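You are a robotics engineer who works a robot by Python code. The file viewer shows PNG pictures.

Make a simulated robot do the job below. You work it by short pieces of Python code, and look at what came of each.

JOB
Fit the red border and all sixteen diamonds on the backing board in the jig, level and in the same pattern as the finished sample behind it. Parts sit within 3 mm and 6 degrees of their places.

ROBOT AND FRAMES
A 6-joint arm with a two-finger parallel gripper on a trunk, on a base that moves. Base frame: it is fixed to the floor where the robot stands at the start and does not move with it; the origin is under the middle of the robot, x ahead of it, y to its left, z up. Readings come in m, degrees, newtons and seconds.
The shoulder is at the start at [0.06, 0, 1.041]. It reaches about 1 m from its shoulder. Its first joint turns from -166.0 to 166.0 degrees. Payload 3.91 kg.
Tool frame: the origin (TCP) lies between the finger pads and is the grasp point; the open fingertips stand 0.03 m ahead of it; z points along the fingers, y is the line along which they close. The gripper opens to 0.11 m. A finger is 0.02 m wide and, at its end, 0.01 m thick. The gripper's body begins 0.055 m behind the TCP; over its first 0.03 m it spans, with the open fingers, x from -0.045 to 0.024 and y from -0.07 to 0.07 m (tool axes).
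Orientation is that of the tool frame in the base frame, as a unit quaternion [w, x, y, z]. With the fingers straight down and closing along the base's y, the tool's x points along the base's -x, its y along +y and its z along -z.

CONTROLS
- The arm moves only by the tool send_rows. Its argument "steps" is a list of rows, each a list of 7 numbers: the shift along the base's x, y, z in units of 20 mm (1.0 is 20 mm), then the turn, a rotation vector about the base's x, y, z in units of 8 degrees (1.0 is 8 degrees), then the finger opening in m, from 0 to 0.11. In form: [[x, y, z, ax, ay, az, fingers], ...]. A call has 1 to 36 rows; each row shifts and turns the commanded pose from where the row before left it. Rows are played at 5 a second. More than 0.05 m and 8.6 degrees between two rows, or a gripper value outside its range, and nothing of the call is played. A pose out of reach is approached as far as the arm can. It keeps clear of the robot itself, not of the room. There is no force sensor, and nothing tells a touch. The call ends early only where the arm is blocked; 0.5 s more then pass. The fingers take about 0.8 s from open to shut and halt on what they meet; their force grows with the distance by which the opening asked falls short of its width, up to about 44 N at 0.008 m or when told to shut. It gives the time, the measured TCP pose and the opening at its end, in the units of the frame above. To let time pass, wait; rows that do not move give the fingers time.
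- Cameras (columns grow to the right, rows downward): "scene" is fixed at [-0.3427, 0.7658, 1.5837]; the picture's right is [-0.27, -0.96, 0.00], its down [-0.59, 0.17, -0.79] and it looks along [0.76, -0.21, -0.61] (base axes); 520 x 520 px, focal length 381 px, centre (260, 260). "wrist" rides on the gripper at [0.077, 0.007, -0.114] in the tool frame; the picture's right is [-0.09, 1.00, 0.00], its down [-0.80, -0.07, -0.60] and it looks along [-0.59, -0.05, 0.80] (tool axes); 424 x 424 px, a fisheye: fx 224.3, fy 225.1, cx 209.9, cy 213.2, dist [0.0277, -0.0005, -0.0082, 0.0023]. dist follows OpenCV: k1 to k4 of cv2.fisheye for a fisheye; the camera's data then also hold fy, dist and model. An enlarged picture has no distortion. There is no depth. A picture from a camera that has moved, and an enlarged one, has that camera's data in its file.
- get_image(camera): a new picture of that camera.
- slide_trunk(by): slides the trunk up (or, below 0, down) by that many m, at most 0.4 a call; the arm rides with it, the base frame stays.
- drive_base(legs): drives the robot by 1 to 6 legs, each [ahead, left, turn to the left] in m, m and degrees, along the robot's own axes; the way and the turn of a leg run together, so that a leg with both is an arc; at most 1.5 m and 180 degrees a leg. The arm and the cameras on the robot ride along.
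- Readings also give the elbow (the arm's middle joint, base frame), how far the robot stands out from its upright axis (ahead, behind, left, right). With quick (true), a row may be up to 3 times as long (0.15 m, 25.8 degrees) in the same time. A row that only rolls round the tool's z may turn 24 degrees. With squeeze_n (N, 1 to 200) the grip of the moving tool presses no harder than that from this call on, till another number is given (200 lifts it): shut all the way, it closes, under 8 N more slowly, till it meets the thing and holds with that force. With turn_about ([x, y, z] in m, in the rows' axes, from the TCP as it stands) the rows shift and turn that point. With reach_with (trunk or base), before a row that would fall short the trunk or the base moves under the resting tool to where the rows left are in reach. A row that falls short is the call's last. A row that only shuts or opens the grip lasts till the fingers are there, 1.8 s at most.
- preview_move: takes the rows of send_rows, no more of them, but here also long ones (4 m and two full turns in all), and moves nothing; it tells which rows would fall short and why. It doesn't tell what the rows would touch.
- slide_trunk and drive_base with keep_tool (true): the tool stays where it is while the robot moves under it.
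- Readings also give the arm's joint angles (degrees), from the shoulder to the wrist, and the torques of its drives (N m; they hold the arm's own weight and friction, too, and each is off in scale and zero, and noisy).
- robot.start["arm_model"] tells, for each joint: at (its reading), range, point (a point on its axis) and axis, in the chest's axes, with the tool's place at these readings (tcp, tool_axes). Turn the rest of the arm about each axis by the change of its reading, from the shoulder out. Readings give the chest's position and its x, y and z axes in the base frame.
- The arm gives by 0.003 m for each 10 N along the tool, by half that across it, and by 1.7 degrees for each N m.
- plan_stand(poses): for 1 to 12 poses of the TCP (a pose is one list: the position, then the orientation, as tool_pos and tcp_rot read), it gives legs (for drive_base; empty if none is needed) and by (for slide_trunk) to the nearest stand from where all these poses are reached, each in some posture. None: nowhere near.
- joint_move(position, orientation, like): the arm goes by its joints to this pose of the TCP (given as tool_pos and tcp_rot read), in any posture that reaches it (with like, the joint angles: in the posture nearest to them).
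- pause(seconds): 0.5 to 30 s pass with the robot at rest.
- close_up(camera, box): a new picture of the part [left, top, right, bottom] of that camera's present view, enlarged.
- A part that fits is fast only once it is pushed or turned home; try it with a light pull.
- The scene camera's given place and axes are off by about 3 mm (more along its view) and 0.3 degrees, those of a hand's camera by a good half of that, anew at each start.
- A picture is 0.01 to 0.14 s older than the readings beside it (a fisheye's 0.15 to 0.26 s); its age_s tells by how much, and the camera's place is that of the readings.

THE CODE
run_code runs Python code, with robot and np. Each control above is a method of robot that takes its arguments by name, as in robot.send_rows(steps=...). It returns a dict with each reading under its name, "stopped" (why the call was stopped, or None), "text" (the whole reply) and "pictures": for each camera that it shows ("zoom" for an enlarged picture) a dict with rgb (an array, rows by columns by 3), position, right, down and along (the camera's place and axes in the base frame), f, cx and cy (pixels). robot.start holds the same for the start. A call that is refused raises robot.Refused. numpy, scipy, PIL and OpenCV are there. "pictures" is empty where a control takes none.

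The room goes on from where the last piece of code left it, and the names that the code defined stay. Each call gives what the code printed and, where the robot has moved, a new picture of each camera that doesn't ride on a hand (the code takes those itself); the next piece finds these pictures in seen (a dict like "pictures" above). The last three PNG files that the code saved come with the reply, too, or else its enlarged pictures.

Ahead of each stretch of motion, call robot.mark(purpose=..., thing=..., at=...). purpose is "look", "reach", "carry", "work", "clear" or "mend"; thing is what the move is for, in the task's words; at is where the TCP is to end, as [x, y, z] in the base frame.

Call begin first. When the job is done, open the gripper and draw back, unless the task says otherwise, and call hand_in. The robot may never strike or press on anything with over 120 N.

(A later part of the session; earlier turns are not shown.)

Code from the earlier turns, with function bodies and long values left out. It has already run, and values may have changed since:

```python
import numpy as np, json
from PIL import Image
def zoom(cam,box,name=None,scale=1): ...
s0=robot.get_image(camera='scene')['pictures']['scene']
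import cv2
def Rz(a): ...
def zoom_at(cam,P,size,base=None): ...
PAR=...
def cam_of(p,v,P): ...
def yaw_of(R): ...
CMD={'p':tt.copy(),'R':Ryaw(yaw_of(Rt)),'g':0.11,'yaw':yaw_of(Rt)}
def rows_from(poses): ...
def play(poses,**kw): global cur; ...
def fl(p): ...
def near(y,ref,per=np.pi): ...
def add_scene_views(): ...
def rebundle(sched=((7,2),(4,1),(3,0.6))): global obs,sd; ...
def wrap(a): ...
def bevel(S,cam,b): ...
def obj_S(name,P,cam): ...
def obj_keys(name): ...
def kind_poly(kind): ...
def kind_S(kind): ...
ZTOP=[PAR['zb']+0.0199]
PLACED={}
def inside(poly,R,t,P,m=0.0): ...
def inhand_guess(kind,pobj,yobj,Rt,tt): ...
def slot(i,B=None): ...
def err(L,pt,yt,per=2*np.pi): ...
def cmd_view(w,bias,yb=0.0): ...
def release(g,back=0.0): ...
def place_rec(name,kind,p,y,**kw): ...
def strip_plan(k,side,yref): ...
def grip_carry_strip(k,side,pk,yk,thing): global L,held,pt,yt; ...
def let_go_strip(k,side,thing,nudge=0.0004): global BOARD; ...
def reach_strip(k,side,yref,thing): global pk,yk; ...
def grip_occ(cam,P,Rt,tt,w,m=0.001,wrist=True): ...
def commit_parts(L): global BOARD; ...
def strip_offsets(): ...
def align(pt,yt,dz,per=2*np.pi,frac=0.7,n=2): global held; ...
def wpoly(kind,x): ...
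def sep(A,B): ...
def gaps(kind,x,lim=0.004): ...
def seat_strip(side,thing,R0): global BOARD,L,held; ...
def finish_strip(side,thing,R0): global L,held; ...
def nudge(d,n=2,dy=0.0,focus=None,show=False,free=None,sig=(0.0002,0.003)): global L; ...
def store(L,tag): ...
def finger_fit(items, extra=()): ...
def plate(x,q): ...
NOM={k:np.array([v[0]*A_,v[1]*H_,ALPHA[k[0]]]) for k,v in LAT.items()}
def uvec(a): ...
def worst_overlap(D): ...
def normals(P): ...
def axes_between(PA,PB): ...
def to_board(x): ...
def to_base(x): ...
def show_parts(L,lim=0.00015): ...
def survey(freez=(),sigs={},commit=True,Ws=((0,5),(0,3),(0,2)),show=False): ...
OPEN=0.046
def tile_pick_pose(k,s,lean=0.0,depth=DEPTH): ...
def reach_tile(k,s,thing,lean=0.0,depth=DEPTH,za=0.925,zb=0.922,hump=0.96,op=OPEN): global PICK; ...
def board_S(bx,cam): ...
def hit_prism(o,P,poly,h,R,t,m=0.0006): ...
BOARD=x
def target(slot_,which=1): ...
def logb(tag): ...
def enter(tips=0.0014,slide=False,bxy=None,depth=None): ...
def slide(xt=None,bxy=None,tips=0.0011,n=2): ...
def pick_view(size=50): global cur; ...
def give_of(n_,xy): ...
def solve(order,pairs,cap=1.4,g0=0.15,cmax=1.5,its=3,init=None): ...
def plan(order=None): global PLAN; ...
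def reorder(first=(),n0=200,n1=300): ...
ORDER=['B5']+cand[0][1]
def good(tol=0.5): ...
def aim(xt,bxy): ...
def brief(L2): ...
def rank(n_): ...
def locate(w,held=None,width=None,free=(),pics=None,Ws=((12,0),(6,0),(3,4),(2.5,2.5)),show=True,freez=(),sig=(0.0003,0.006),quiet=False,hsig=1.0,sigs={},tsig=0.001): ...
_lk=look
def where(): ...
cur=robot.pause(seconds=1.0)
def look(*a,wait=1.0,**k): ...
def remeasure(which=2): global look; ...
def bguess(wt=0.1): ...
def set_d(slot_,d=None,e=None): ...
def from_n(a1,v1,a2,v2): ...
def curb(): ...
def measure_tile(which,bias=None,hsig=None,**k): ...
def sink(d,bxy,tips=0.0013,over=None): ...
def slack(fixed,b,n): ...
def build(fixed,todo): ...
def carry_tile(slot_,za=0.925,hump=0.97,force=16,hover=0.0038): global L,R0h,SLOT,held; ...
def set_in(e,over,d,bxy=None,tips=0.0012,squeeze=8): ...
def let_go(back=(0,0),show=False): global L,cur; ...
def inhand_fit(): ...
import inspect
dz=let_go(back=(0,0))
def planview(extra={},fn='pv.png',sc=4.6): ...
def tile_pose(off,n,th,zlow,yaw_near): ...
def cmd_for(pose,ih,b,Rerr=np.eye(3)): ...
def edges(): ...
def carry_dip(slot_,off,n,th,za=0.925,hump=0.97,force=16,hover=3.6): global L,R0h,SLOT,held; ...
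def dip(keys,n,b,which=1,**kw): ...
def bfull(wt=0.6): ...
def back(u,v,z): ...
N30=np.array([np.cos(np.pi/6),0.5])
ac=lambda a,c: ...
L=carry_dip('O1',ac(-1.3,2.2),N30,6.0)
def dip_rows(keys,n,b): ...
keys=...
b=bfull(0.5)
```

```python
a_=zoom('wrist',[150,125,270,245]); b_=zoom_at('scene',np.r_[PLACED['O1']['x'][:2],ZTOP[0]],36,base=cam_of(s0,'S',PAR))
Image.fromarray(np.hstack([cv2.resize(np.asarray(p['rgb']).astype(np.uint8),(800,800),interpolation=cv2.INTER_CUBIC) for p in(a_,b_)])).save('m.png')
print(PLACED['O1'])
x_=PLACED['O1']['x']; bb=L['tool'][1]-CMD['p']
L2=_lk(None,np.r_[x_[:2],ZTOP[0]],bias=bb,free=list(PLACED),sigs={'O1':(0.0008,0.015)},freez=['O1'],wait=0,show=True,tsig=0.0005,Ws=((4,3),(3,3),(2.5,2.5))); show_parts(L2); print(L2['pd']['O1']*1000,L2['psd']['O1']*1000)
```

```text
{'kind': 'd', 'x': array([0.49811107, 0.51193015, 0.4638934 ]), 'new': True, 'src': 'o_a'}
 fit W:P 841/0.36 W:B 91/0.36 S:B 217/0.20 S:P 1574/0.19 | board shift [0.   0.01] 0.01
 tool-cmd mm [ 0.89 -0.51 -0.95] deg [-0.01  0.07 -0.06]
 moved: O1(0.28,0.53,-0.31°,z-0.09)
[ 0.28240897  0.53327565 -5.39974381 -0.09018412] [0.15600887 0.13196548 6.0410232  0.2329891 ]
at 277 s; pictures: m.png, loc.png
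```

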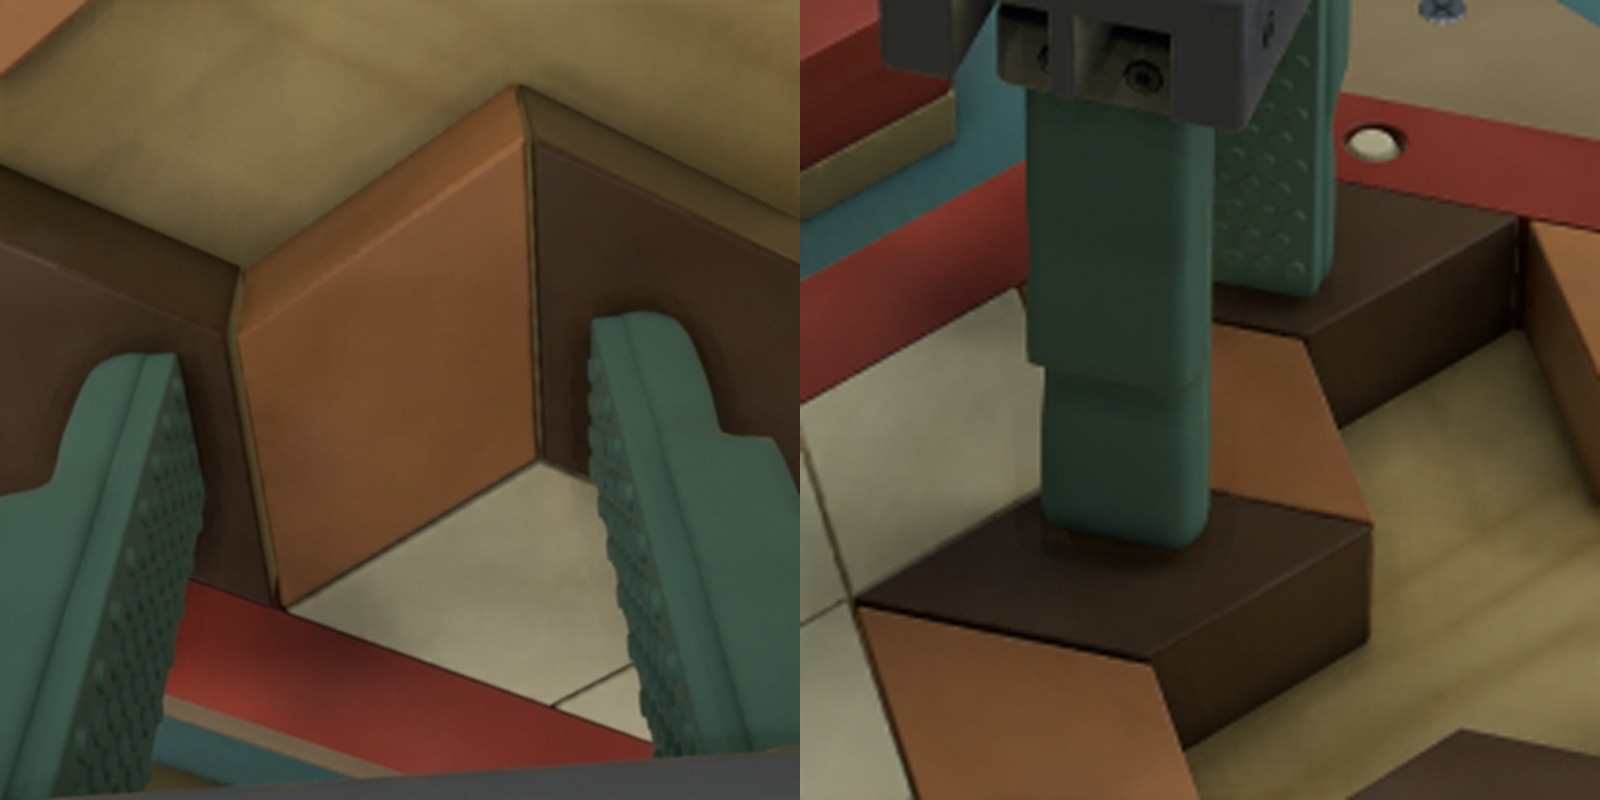

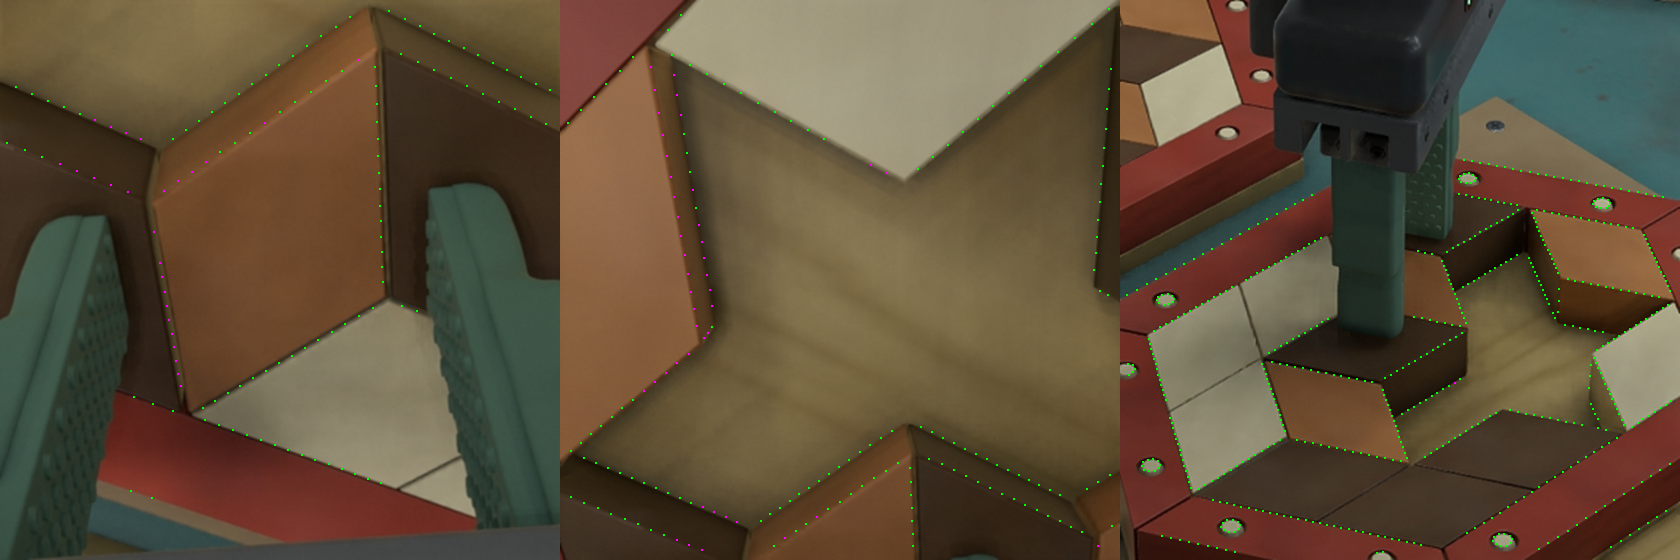

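```python
commit_parts(L2)
src=inspect.getsource(let_go).replace("Ws=((8,0),(4,0),(3,4),(2.5,2.5))","Ws=((4,3),(3,3),(2.5,2.5))"); exec(src)
reach_tile('c_e',-1,'cream diamond',depth=0.006)
survey(sigs={'O1':(0.0003,0.006)}); where(); plan(); pick_view()
for k in NOM:
    if k not in PLACED: print('nominal',k,gaps('d',to_base(NOM[k]),0.003))
```

```text
reached c_e phi 35.9 11 rows
 survey: board shift [ 0.03  0.01 -0.01]
 moved: O1(-0.14,0.08,0.06°)
B5(-0.59,-0.44,-0.1°) B4(-0.32,-0.67,-0.1°) C6(0.07,-0.18,0.6°) C1(-0.32,0.62,0.1°) C2(-0.43,0.56,0.1°) C3(-0.36,0.58,0.8°) O3(-0.77,-0.38,0.0°) O2(0.33,-0.48,-0.0°) B2(-0.69,0.50,-0.5°) B1(-0.04,0.31,0.2°) B6(-0.71,-0.60,0.2°) O1(-0.24,0.68,-0.3°)
 plan (1.6, 0.2) C4:0.95 B3:0.76 O4:0.84 C5:0.85 | next C4 d [0.14 0.74] e [-0.12 -0.24]
 read-cmd [-2.  -0.2 -1.5] [-1.28, -24.36, -1.02, -5.59, -0.76, 0.13, 0.07]
nominal C4 {'s_d': 0.78, 'O2': 0.97, 'B2': 1.52, 'B1': 0.72, 'O1': 0.94}
nominal C5 {'B5': 1.39, 'B4': 1.32, 'O3': 0.9, 'B2': 0.7, 'B6': 1.0, 'O1': 1.36}
nominal B3 {'s_b': 0.86, 'C6': 0.33, 'O2': 0.47, 'B2': 1.05, 'O1': 1.4}
nominal O4 {'l_b': 1.06, 'C6': 0.5, 'B2': 1.52, 'B6': 1.23, 'O1': 1.17}
at 280 s; pictures: scene, m.png
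```

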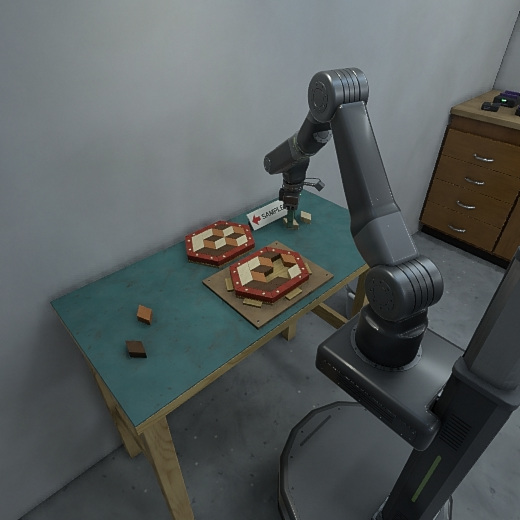

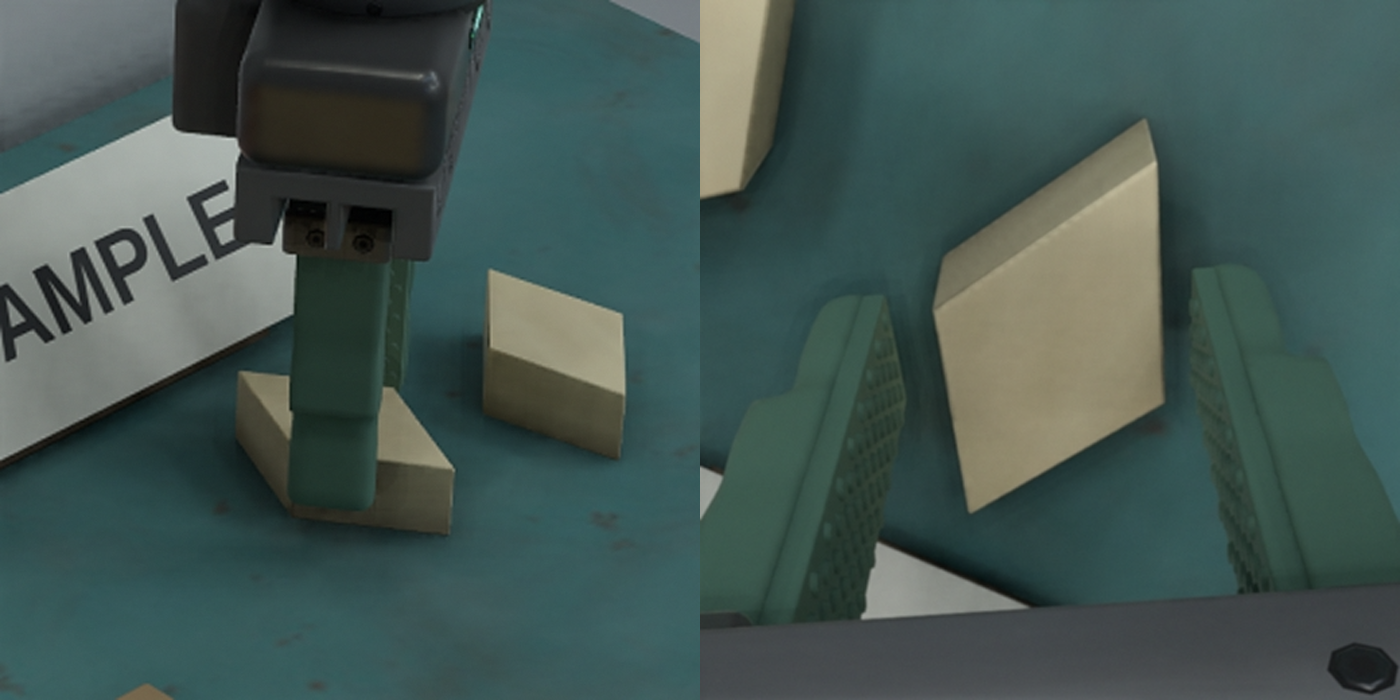

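```python
NM30=np.array([np.cos(np.pi/6),-0.5]); CH2=np.array([-0.5,-np.cos(np.pi/6)])
ac2=lambda a,c: a*NM30+c*CH2
L=carry_dip('C4',ac2(-0.5,1.8),NM30,5.0); where()
```

```text
grip 0.0336 at pick: in hand [ 0.35 24.17] 40 0.19
 over C4 phi -29.9 14 rows
 fit W:B 88/0.28 W:H 90/0.42 W:P 800/0.22 S:B 181/0.19 S:H 199/0.22 S:P 1443/0.17 | board shift [-0.    0.03] 0.02
 tool-cmd mm [ 0.12 -1.3  -1.65] deg [-0.05 -0.03  0.  ] | in hand mm [ 0.11  0.04 24.35] turned [-0. -0.  0.] tilt [-0.33 -4.93]
 moved: O2(0.29,0.00,0.03°) O1(-0.15,-0.19,0.11°)
 C4: off nominal [ 0.95 -2.17] yaw 0.07; plan d [0.14 0.74] e [-0.12 -0.24]; top 24.51 tips 18.88; gaps {'s_d': 0.99, 'O2': -0.97, 'B2': 3.54, 'B1': 2.91, 'O1': 2.67}
 bottom face: off [-0.51 -1.31] corner heights [6.3 3.4 3.4 6.4] gaps {'s_d': 1.87, 'O2': 0.8, 'B2': 1.86, 'B1': 2.06, 'O1': 1.05}
B5(-0.59,-0.44,-0.1°) B4(-0.32,-0.63,-0.1°) C6(0.11,-0.23,0.6°) C1(-0.35,0.57,0.0°) C2(-0.43,0.54,0.1°) C3(-0.32,0.60,0.8°) O3(-0.73,-0.35,0.1°) O2(0.46,-0.22,-0.0°) B2(-0.69,0.64,-0.5°) B1(-0.04,0.31,0.2°) B6(-0.74,-0.61,0.4°) O1(-0.14,0.46,-0.2°)
at 286 s; pictures: scene, loc.png
```

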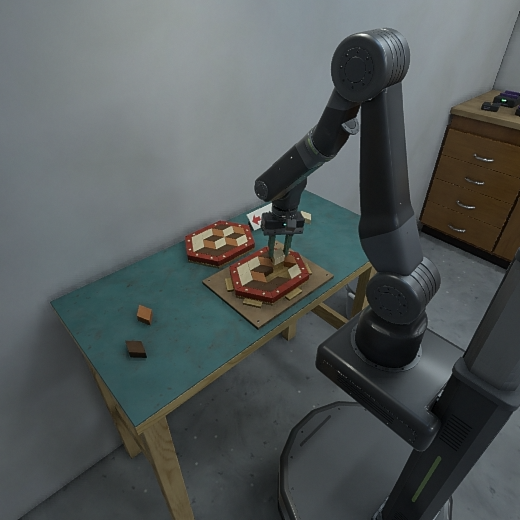

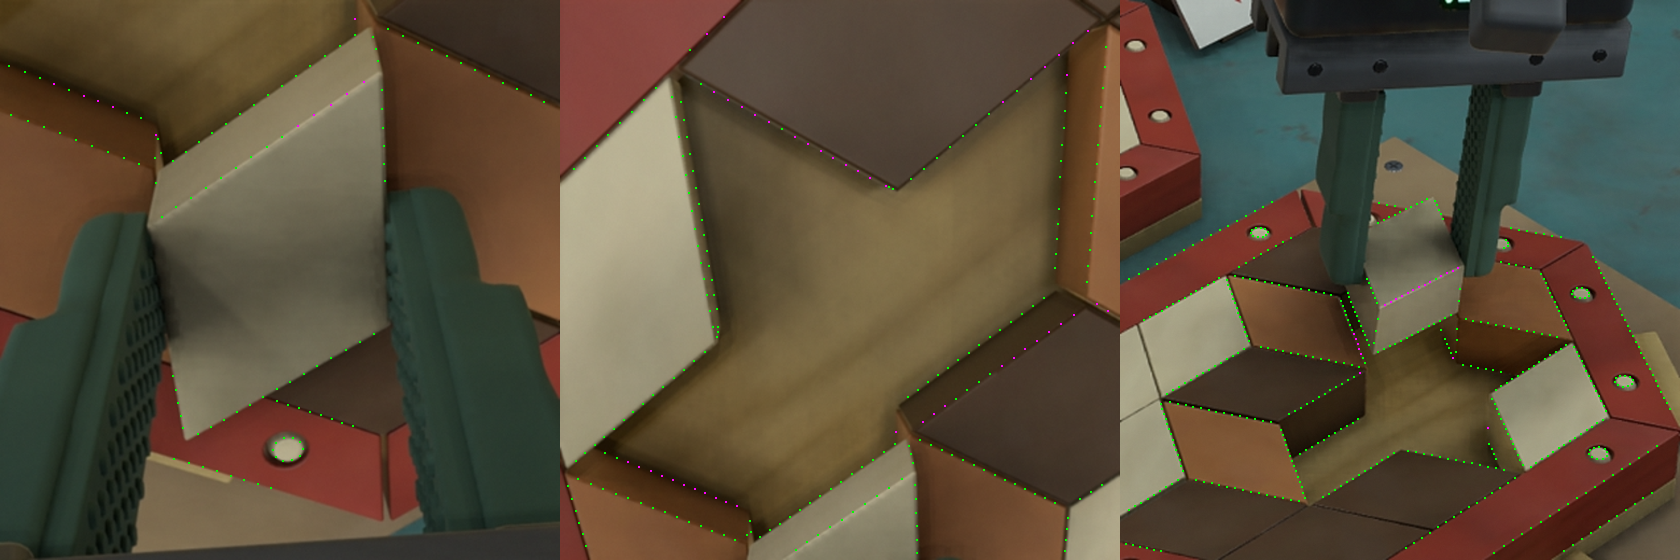

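```python
b=bfull(0.7); print(b*1000); set_d('C4',ac2(0.0,-0.85))
dip([(ac2(-0.4,1.5),5,1.2),(ac2(-0.4,1.5),5,-0.9),(ac2(0.1,1.5),5,-1.6),(ac2(0.6,1.4),4.4,-2.6),(ac2(0.5,1.2),3,-5),(ac2(0.25,0.7),1.5,-8),(ac2(0.1,-0.2),0.4,-10.8),(ac2(0,-1.1),0,-12.3),(ac2(0,-1.3),0,-12.6),(ac2(0,-1.0),0,-12.7)],NM30,b,squeeze_n=8); where()
```

```text
[ 0.11431131 -1.12315194 -1.66342308]
 fit W:B 72/0.25 W:H 77/0.37 W:P 702/0.27 S:B 187/0.18 S:H 153/0.16 S:P 1401/0.20 | board shift [ 0.11 -0.04] -0.02
 tool-cmd mm [ 0.18 -1.25 -0.71] deg [ 0.09  0.06 -0.07] | in hand mm [ 0.07  0.04 24.46] turned [-0. -0.  0.] tilt [ 0.06 -0.08]
 moved: B6(-0.29,0.06,0.01°)
 C4: off nominal [0.53 0.83] yaw -0.06; plan d [0.42 0.74] e [-0.12 -0.24]; top 7.85 tips 2.30; gaps {'s_d': -0.02, 'O2': 0.89, 'B2': 2.05, 'B1': -0.12, 'O1': 0.84}
 bottom face: off [0.5  0.82] corner heights [-11.8 -11.9 -11.9 -11.8] gaps {'s_d': 0.01, 'O2': 0.92, 'B2': 2.02, 'B1': -0.11, 'O1': 0.81}
 torques [0.31, -16.1, -1.07, -5.19, -0.98, -0.09, 0.0] grip 0.0338
B5(-0.59,-0.44,-0.1°) B4(-0.32,-0.56,-0.0°) C6(0.14,-0.19,0.6°) C1(-0.34,0.56,0.0°) C2(-0.44,0.53,0.0°) C3(-0.29,0.61,0.8°) O3(-0.76,-0.38,0.2°) O2(0.54,-0.10,-0.0°) B2(-0.69,0.68,-0.5°) B1(-0.04,0.31,0.2°) B6(-0.92,-0.84,0.4°) O1(-0.16,0.45,-0.2°)
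at 290 s; pictures: scene, loc.png
```

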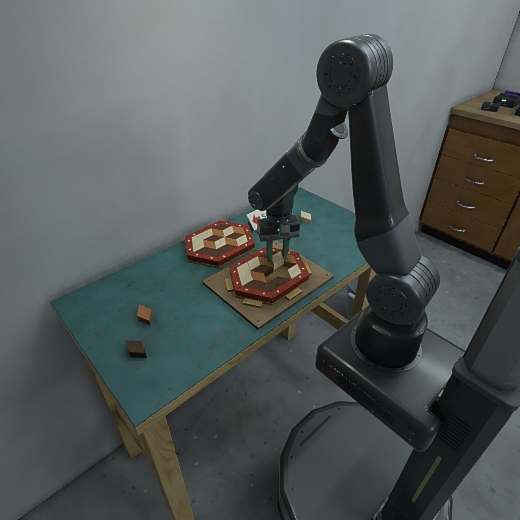

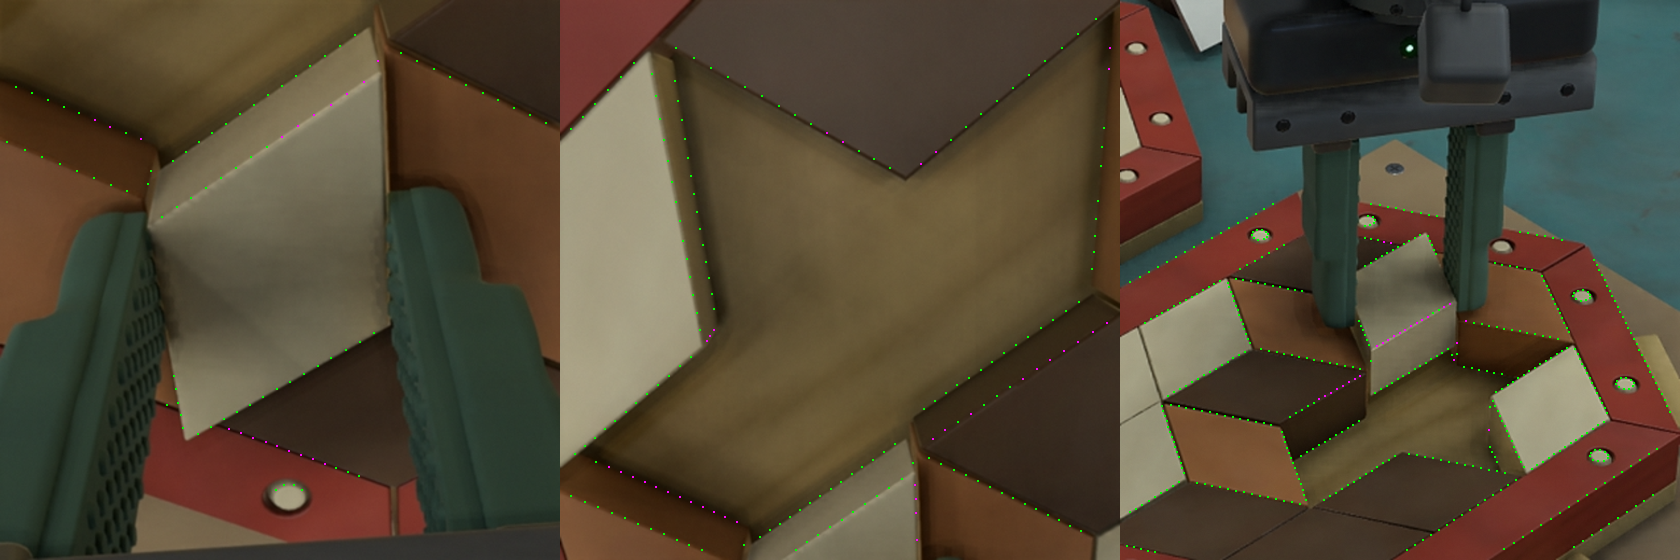

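```python
def let_go(back=(0,0),show=False):
    global L,cur
    b=L['tool'][1]-CMD['p']; x=L['hx'].copy(); tz=L['tipz']-ZTOP[0]; up=0.0009-tz if tz<0.0006 else (0.0015-tz if tz>0.0021 else 0); sh=Rz(BOARD[2])@np.r_[np.array(back,float)/1000,0]; x[:2]+=sh[:2]*0.4
    robot.mark(purpose='clear',thing=PICK['thing'],at=fl(CMD['p']+[0,0,0.03]))
    p=CMD['p']+sh+[0,0,up]
    play(([(p,CMD['R'],CMD['g'])]*2 if np.linalg.norm(p-CMD['p'])>0 else [])+[(p,CMD['R'],OPEN)]); PLACED[SLOT]=dict(kind='d',x=x,new=True,src=PICK['k'])
    L=_lk(None,np.r_[x[:2],ZTOP[0]],bias=b,free=list(PLACED),sigs={SLOT:(0.0008,0.015)},freez=[SLOT],wait=0.7,show=show,tsig=0.0005,Ws=((5,3),(4,3),(3,3),(2.5,2.5))); show_parts(L); commit_parts(L)
    d=to_board(PLACED[SLOT]['x'])-NOM[SLOT]; g=gaps('d',PLACED[SLOT]['x']); g.pop(SLOT); dz=L['pd'][SLOT][3]
    print(f" {SLOT} lies at {(d[:2]*1000).round(2)} yaw {np.degrees(d[2]):.2f} dz {dz*1000:.2f}±{L['psd'][SLOT][3]*1000:.2f}",g)
    store(L,SLOT+' down'); return dz
dz=let_go(back=(-0.65,-0.3),show=True); where()
```

```text
fit W:P 794/0.30 W:B 61/0.35 S:B 203/0.19 S:P 1635/0.21 | board shift [-0.02  0.02] -0.01
 tool-cmd mm [ 1.17 -0.93 -1.46] deg [ 0.01 -0.02 -0.  ]
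 moved: B6(0.16,0.11,-0.15°) C4(-0.12,-0.35,0.80°,z-0.23)
 C4 lies at [0.53 0.44] yaw 0.74 dz -0.23±0.28 {'s_d': 0.2, 'O2': 0.59, 'B2': 2.24, 'B1': 0.05, 'O1': 0.92}
B5(-0.59,-0.44,-0.1°) B4(-0.32,-0.58,-0.0°) C6(0.14,-0.23,0.6°) C1(-0.39,0.58,0.0°) C2(-0.45,0.55,0.1°) C3(-0.30,0.59,0.8°) O3(-0.78,-0.41,0.2°) O2(0.53,-0.09,0.1°) B2(-0.69,0.67,-0.5°) B1(-0.04,0.31,0.2°) B6(-0.94,-0.65,0.3°) O1(-0.18,0.44,-0.1°) C4(0.53,0.44,0.7°)
at 291 s; pictures: scene, loc.png
```

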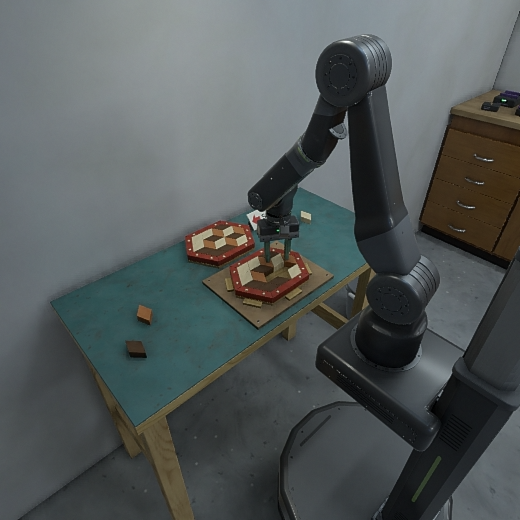

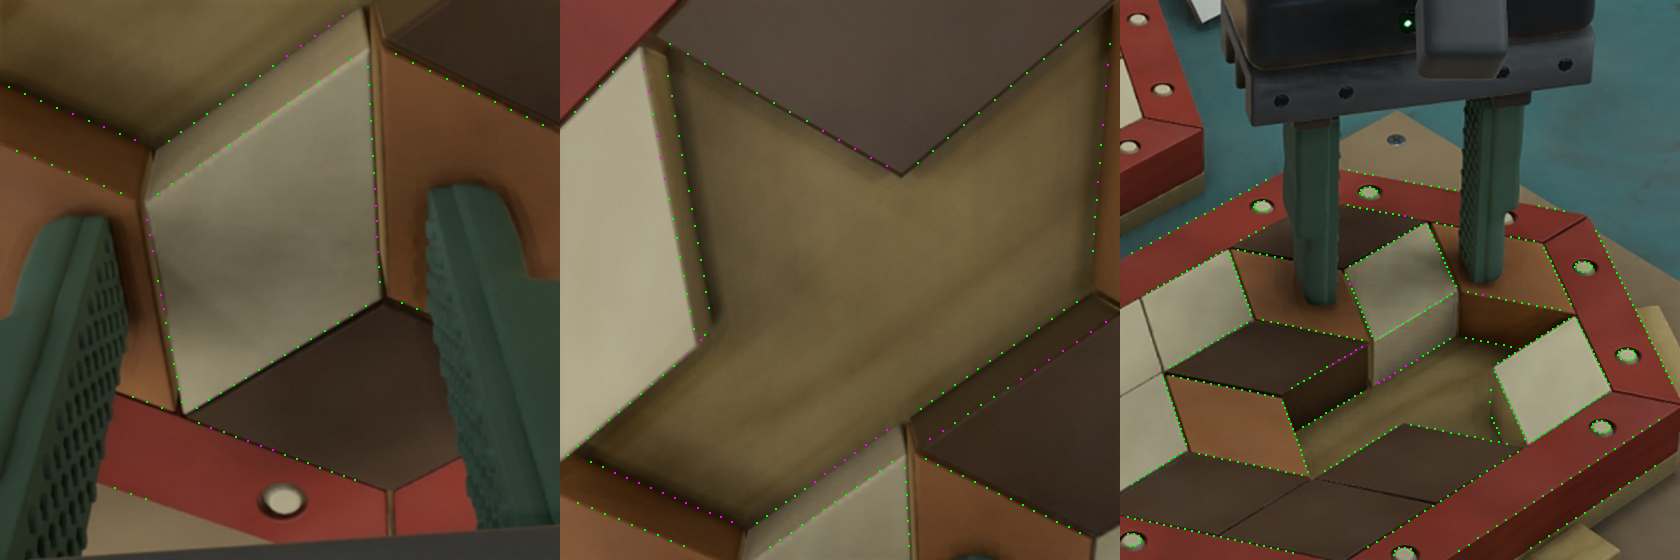

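```python
reach_tile('b_a',1,'brown diamond',depth=0.006)
survey(sigs={'C4':(0.0003,0.006)}); where(); plan(); pick_view()
for k in NOM:
    if k not in PLACED: print('nominal',k,gaps('d',to_base(NOM[k]),0.003))
z1=zoom_at('scene',np.r_[to_base(NOM['B3'])[:2],ZTOP[0]],56,base=cam_of(s0,'S',PAR)); Image.fromarray(cv2.resize(np.asarray(z1['rgb']).astype(np.uint8),(900,900),interpolation=cv2.INTER_CUBIC)).save('z.png')
```

```text
reached b_a phi -14.4 16 rows
 survey: board shift [ 0.02 -0.01 -0.01]
B5(-0.59,-0.44,-0.1°) B4(-0.32,-0.58,-0.0°) C6(0.10,-0.19,0.6°) C1(-0.37,0.57,0.0°) C2(-0.46,0.53,0.1°) C3(-0.32,0.61,0.8°) O3(-0.78,-0.36,0.2°) O2(0.41,-0.16,0.1°) B2(-0.69,0.63,-0.5°) B1(-0.04,0.31,0.2°) B6(-0.81,-0.63,0.3°) O1(-0.23,0.41,-0.1°) C4(0.41,0.42,0.7°)
 plan (1.6, 0.2) B3:0.41 O4:0.82 C5:0.83 | next B3 d [-0. -0.] e [0.03 0.1 ]
 read-cmd [-1.9 -0.7 -1.1] [-1.27, -25.32, -1.1, -6.1, -0.73, 0.17, 0.04]
nominal C5 {'B5': 1.39, 'B4': 1.26, 'O3': 0.84, 'B2': 0.81, 'B6': 1.03, 'O1': 1.08, 'C4': 0.96}
nominal B3 {'s_b': 0.78, 'C6': 0.31, 'O2': 0.71, 'B2': 1.01, 'O1': 1.13, 'C4': 0.52}
nominal O4 {'l_b': 1.05, 'C6': 0.52, 'B2': 1.58, 'B6': 1.32, 'O1': 0.91, 'C4': 1.24}
at 296 s; pictures: scene, m.png, z.png
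```

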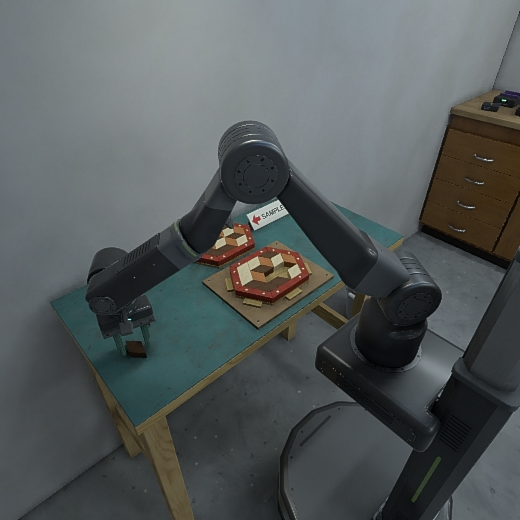

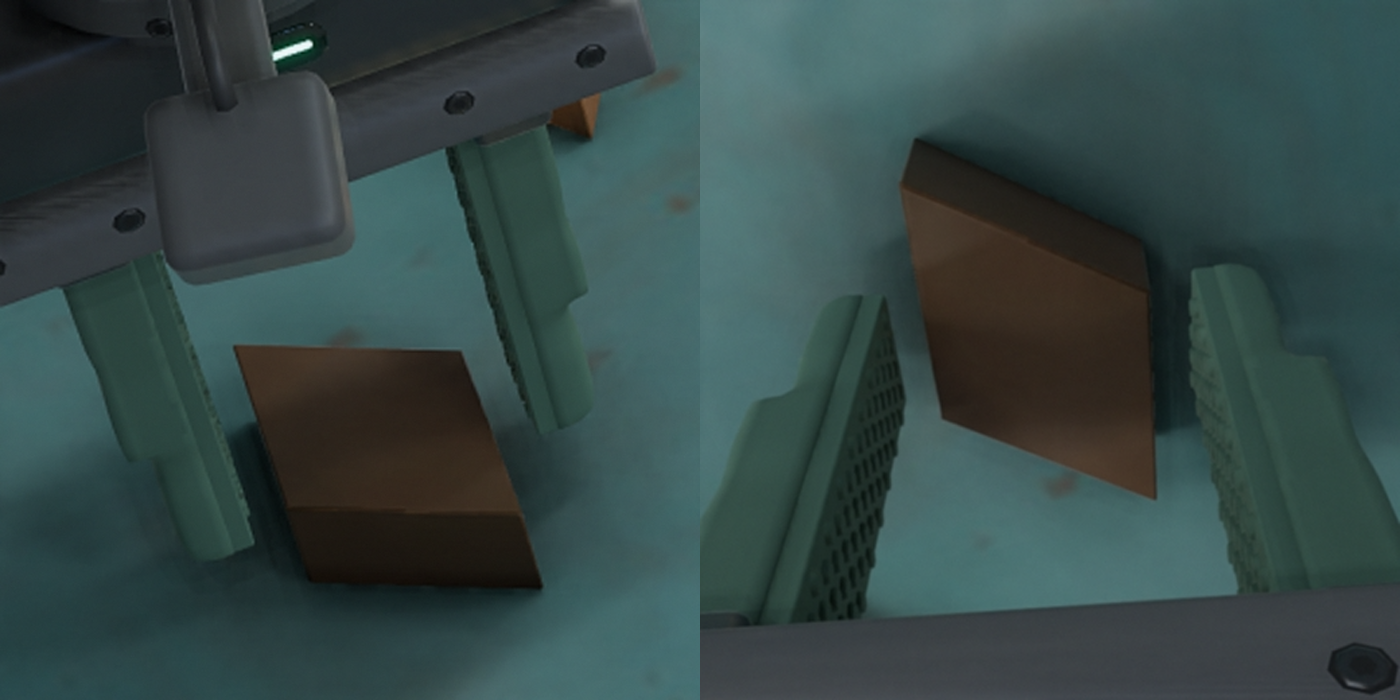

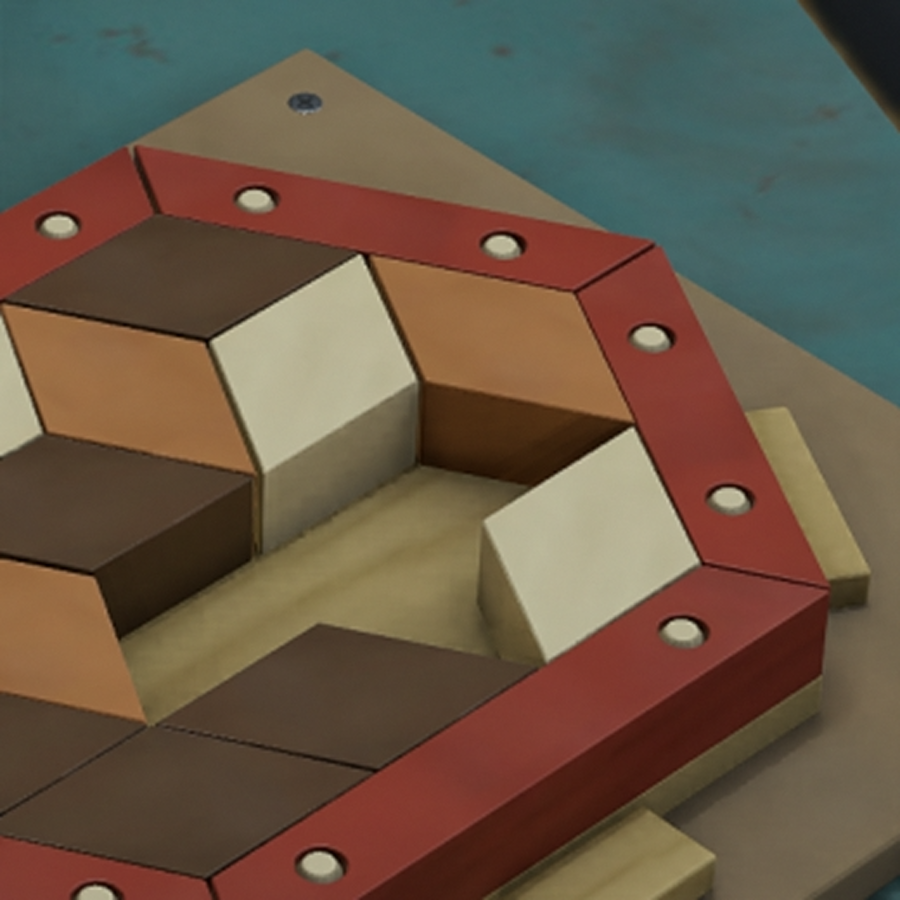

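```python
NV_=np.array([0,1.0])
L=carry_dip('B3',(-1.8,-0.9),NV_,6.0); where()
```

```text
grip 0.0337 at pick: in hand [-1.69 26.77] 33 0.14
 over B3 phi 30.1 16 rows
 fit W:H 83/0.30 W:P 483/0.27 W:B 94/0.21 S:B 207/0.17 S:H 165/0.30 S:P 1406/0.16 | board shift [-0.03 -0.03] 0.0
 tool-cmd mm [ 0.67 -1.1  -1.19] deg [-0.04 -0.   -0.01] | in hand mm [ 0.05  0.04 24.02] turned [ 0.   -0.01 -0.  ] tilt [5.34 2.72]
 B3: off nominal [-1.17  0.8 ] yaw 0.12; plan d [-0. -0.] e [0.03 0.1 ]; top 25.58 tips 18.74; gaps {'s_b': 2.13, 'C6': 1.15, 'O2': 1.25, 'B2': 0.37, 'O1': 0.35, 'C4': -0.13}
 bottom face: off [-1.16 -1.26] corner heights [7.8 4.2 4.2 7.8] gaps {'s_b': 1.13, 'C6': -0.89, 'O2': 2.3, 'B2': 2.09, 'O1': 2.44, 'C4': 1.96}
B5(-0.59,-0.44,-0.1°) B4(-0.32,-0.58,-0.0°) C6(0.13,-0.16,0.6°) C1(-0.37,0.59,0.1°) C2(-0.49,0.57,0.1°) C3(-0.36,0.64,0.8°) O3(-0.78,-0.38,0.1°) O2(0.37,-0.20,0.1°) B2(-0.69,0.57,-0.5°) B1(-0.04,0.31,0.2°) B6(-0.79,-0.65,0.3°) O1(-0.22,0.42,-0.0°) C4(0.40,0.46,0.6°)
at 302 s; pictures: scene, loc.png
```

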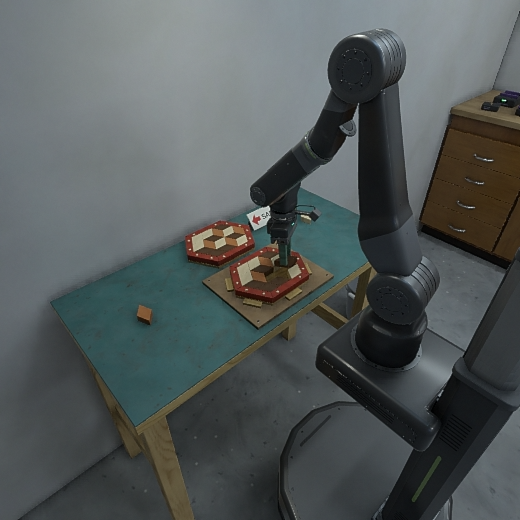

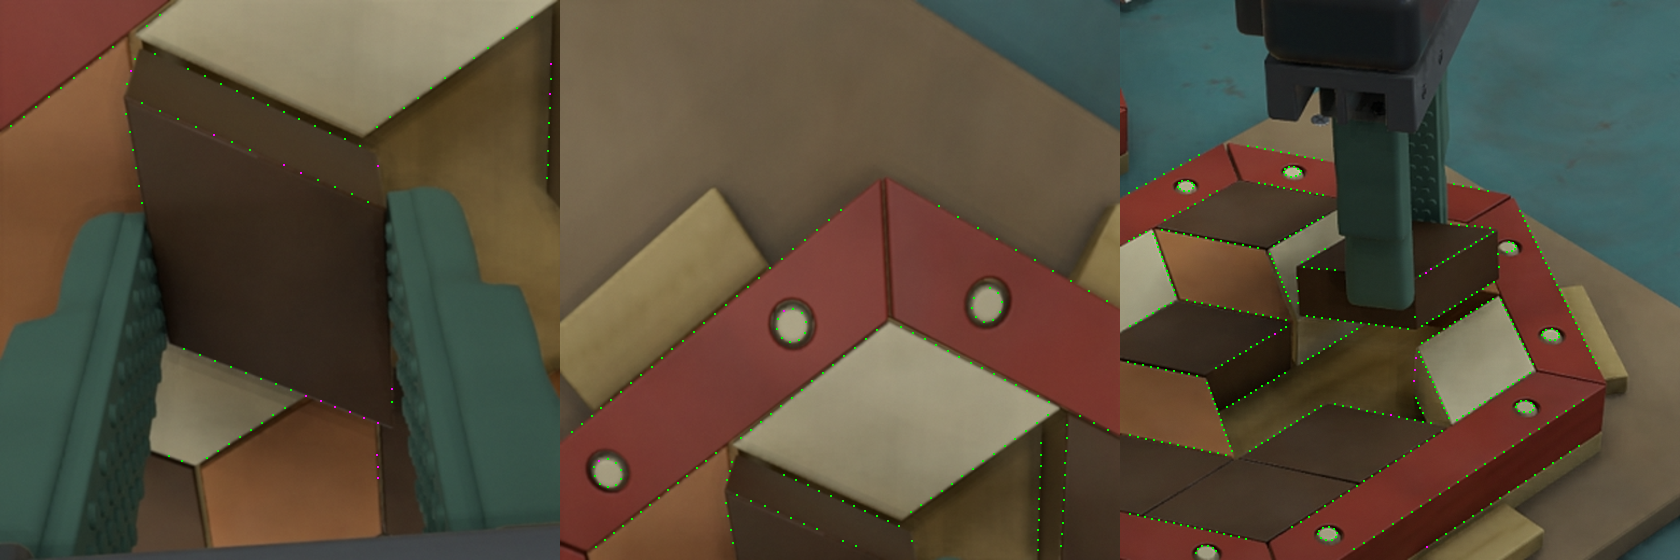

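```python
b=bfull(0.6); print(b*1000)
dip([((-1.5,-0.9),6,1.4),((-1.5,-0.9),6,-0.9),((-1.5,-0.4),6,-1.7),((-1.5,0.8),6,-1.9),((-1.5,1.15),5.3,-2.6),((-1.4,1.1),3.8,-4.6)],NV_,b,which=2,squeeze_n=14); where()
```

```text
[ 0.68304174 -0.8608468  -1.34555596]
 fit W:H 61/0.52 W:P 484/0.36 W:B 90/0.30 S:B 212/0.17 S:H 137/0.33 S:P 1377/0.17 | board shift [0.02 0.  ] 0.01
 tool-cmd mm [ 0.4  -1.46 -1.08] deg [-0.    0.08 -0.01] | in hand mm [ 0.21  0.04 24.06] turned [-0. -0. -0.] tilt [3.48 1.71]
 moved: C6(-0.16,0.01,-0.07°) C4(0.18,0.27,-0.05°)
 B3: off nominal [-0.94  1.73] yaw 0.05; plan d [-0. -0.] e [0.03 0.1 ]; top 16.43 tips 9.91; gaps {'s_b': 2.41, 'C6': 2.21, 'O2': 0.59, 'B2': 1.09, 'O1': -0.6, 'C4': -0.79}
 bottom face: off [-0.95  0.4 ] corner heights [-2.1 -4.4 -4.4 -2.1] gaps {'s_b': 1.76, 'C6': 0.89, 'O2': 1.27, 'B2': 0.44, 'O1': 0.74, 'C4': 0.55}
 torques [-0.97, -15.29, -1.06, -4.04, -0.58, 0.35, 0.02] grip 0.0337
B5(-0.59,-0.44,-0.1°) B4(-0.32,-0.58,-0.0°) C6(0.05,-0.29,0.6°) C1(-0.36,0.60,0.1°) C2(-0.52,0.57,0.1°) C3(-0.36,0.66,0.8°) O3(-0.79,-0.41,0.1°) O2(0.35,-0.21,0.1°) B2(-0.69,0.54,-0.6°) B1(-0.04,0.31,0.2°) B6(-0.84,-0.67,0.3°) O1(-0.18,0.44,0.0°) C4(0.24,0.74,0.5°)
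at 305 s; pictures: scene, loc.png
```

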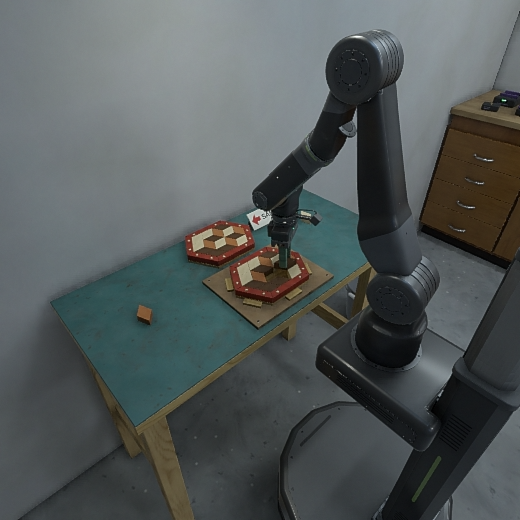

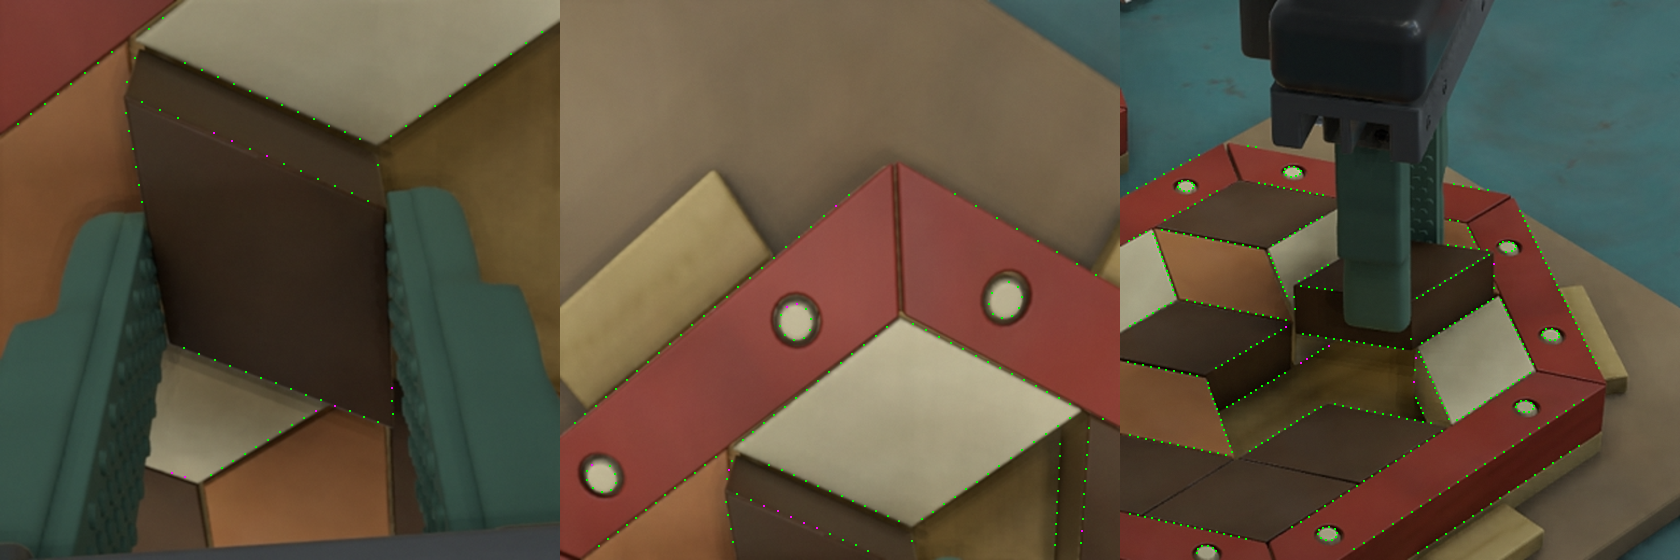

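```python
b=bfull(0.6); b[2]=-0.0012; print(b*1000); set_d('B3',(0.3,0.2))
dip([((-1.0,0.55),2.2,-6.9),((-0.5,0.35),0.7,-9.8),((0.1,0.2),0,-11.7),((0.4,0.2),0,-12.3),((0.35,0.2),0,-12.4)],NV_,b,squeeze_n=8); where()
```

```text
[ 0.52138813 -1.07387385 -1.2       ]
 fit W:H 48/0.33 W:P 454/0.38 W:B 78/0.43 S:B 186/0.18 S:H 131/0.28 S:P 1324/0.15 | board shift [-0.02  0.  ] -0.01
 tool-cmd mm [ 0.33 -1.41 -0.84] deg [ 0.03  0.05 -0.01] | in hand mm [ 0.28  0.04 23.97] turned [-0. -0.  0.] tilt [ 0.05 -0.03]
 B3: off nominal [ 0.59 -0.18] yaw 0.01; plan d [0.3 0.2] e [0.03 0.1 ]; top 7.74 tips 1.71; gaps {'s_b': 0.18, 'C6': 0.19, 'O2': 0.21, 'B2': 1.48, 'O1': 1.57, 'C4': 1.25}
 bottom face: off [ 0.58 -0.19] corner heights [-12.  -12.  -11.9 -11.9] gaps {'s_b': 0.19, 'C6': 0.17, 'O2': 0.23, 'B2': 1.46, 'O1': 1.56, 'C4': 1.26}
 torques [-1.05, -14.87, -1.0, -3.74, -0.55, 0.21, 0.03] grip 0.0336
B5(-0.59,-0.44,-0.1°) B4(-0.32,-0.58,-0.0°) C6(0.03,-0.20,0.6°) C1(-0.36,0.61,0.1°) C2(-0.54,0.58,0.1°) C3(-0.37,0.67,0.8°) O3(-0.78,-0.40,0.1°) O2(0.33,-0.19,0.0°) B2(-0.69,0.59,-0.6°) B1(-0.04,0.31,0.2°) B6(-0.76,-0.67,0.4°) O1(-0.11,0.48,0.1°) C4(0.14,0.84,0.4°)
at 307 s; pictures: scene, loc.png
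```

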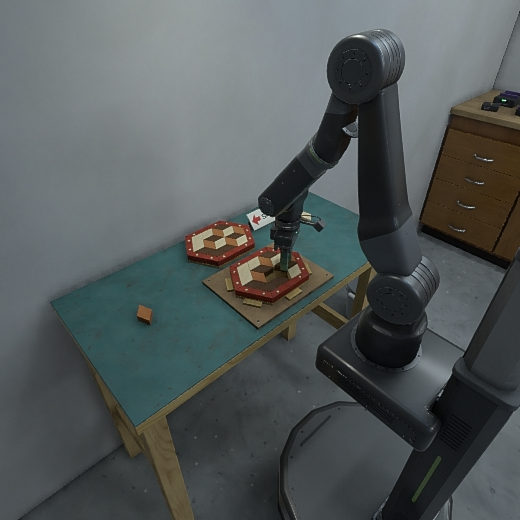

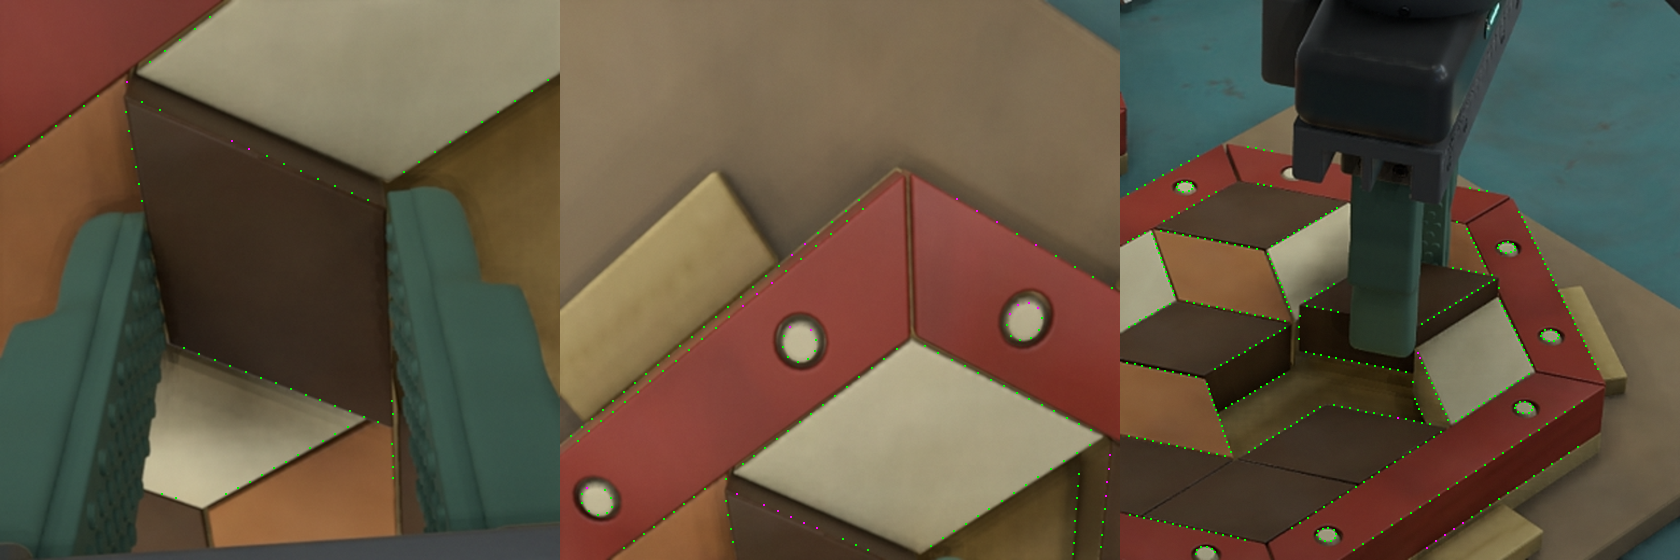

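```python
dz=let_go(show=True); assert abs(dz)<0.0012
reach_tile('o_b',-1,'orange diamond',depth=0.006)
survey(sigs={'B3':(0.0003,0.006)}); where(); plan(); pick_view()
for k in NOM:
    if k not in PLACED: print('nominal',k,gaps('d',to_base(NOM[k]),0.003))
z1=zoom_at('scene',np.r_[to_base(NOM['O4'])[:2],ZTOP[0]],56,base=cam_of(s0,'S',PAR)); Image.fromarray(cv2.resize(np.asarray(z1['rgb']).astype(np.uint8),(900,900),interpolation=cv2.INTER_CUBIC)).save('z.png')
```

```text
fit W:P 539/0.36 W:B 79/0.51 S:B 190/0.18 S:P 1475/0.14 | board shift [-0.01  0.  ] -0.0
 tool-cmd mm [ 0.14 -1.22 -1.67] deg [-0.01  0.09 -0.01]
 moved: B3(-0.46,0.68,0.35°,z0.17)
 B3 lies at [-0.22 -0.28] yaw 0.36 dz 0.17±0.30 {'s_b': 0.84, 'C6': 0.29, 'O2': 0.92, 'B2': 1.27, 'O1': 1.64, 'C4': 1.61}
reached o_b phi 22.4 14 rows
 survey: board shift [ 0.04 -0.   -0.01]
B5(-0.59,-0.44,-0.1°) B4(-0.32,-0.58,-0.0°) C6(0.04,-0.22,0.6°) C1(-0.35,0.60,0.1°) C2(-0.53,0.56,0.1°) C3(-0.34,0.66,0.8°) O3(-0.79,-0.37,0.1°) O2(0.36,-0.13,0.1°) B2(-0.69,0.61,-0.6°) B1(-0.04,0.31,0.2°) B6(-0.73,-0.63,0.3°) O1(-0.11,0.48,0.2°) C4(0.22,0.87,0.3°) B3(-0.18,-0.26,0.4°)
 plan (1.6, 0.2) O4:0.60 C5:0.78 | next O4 d [ 0.15 -0.15] e [-0.43 -0.49]
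 read-cmd [-0.5 -0.1 -0.6] [-1.03, -26.01, -1.01, -6.51, -0.77, 0.22, 0.03]
nominal C5 {'B5': 1.39, 'B4': 1.26, 'O3': 0.91, 'B2': 0.77, 'B6': 1.01, 'O1': 1.15, 'C4': 1.16, 'B3': 0.65}
nominal O4 {'l_b': 1.09, 'C6': 0.49, 'B2': 1.58, 'B6': 1.21, 'O1': 0.7, 'C4': 1.38, 'B3': -0.02}
at 312 s; pictures: scene, loc.png, m.png, z.png
```

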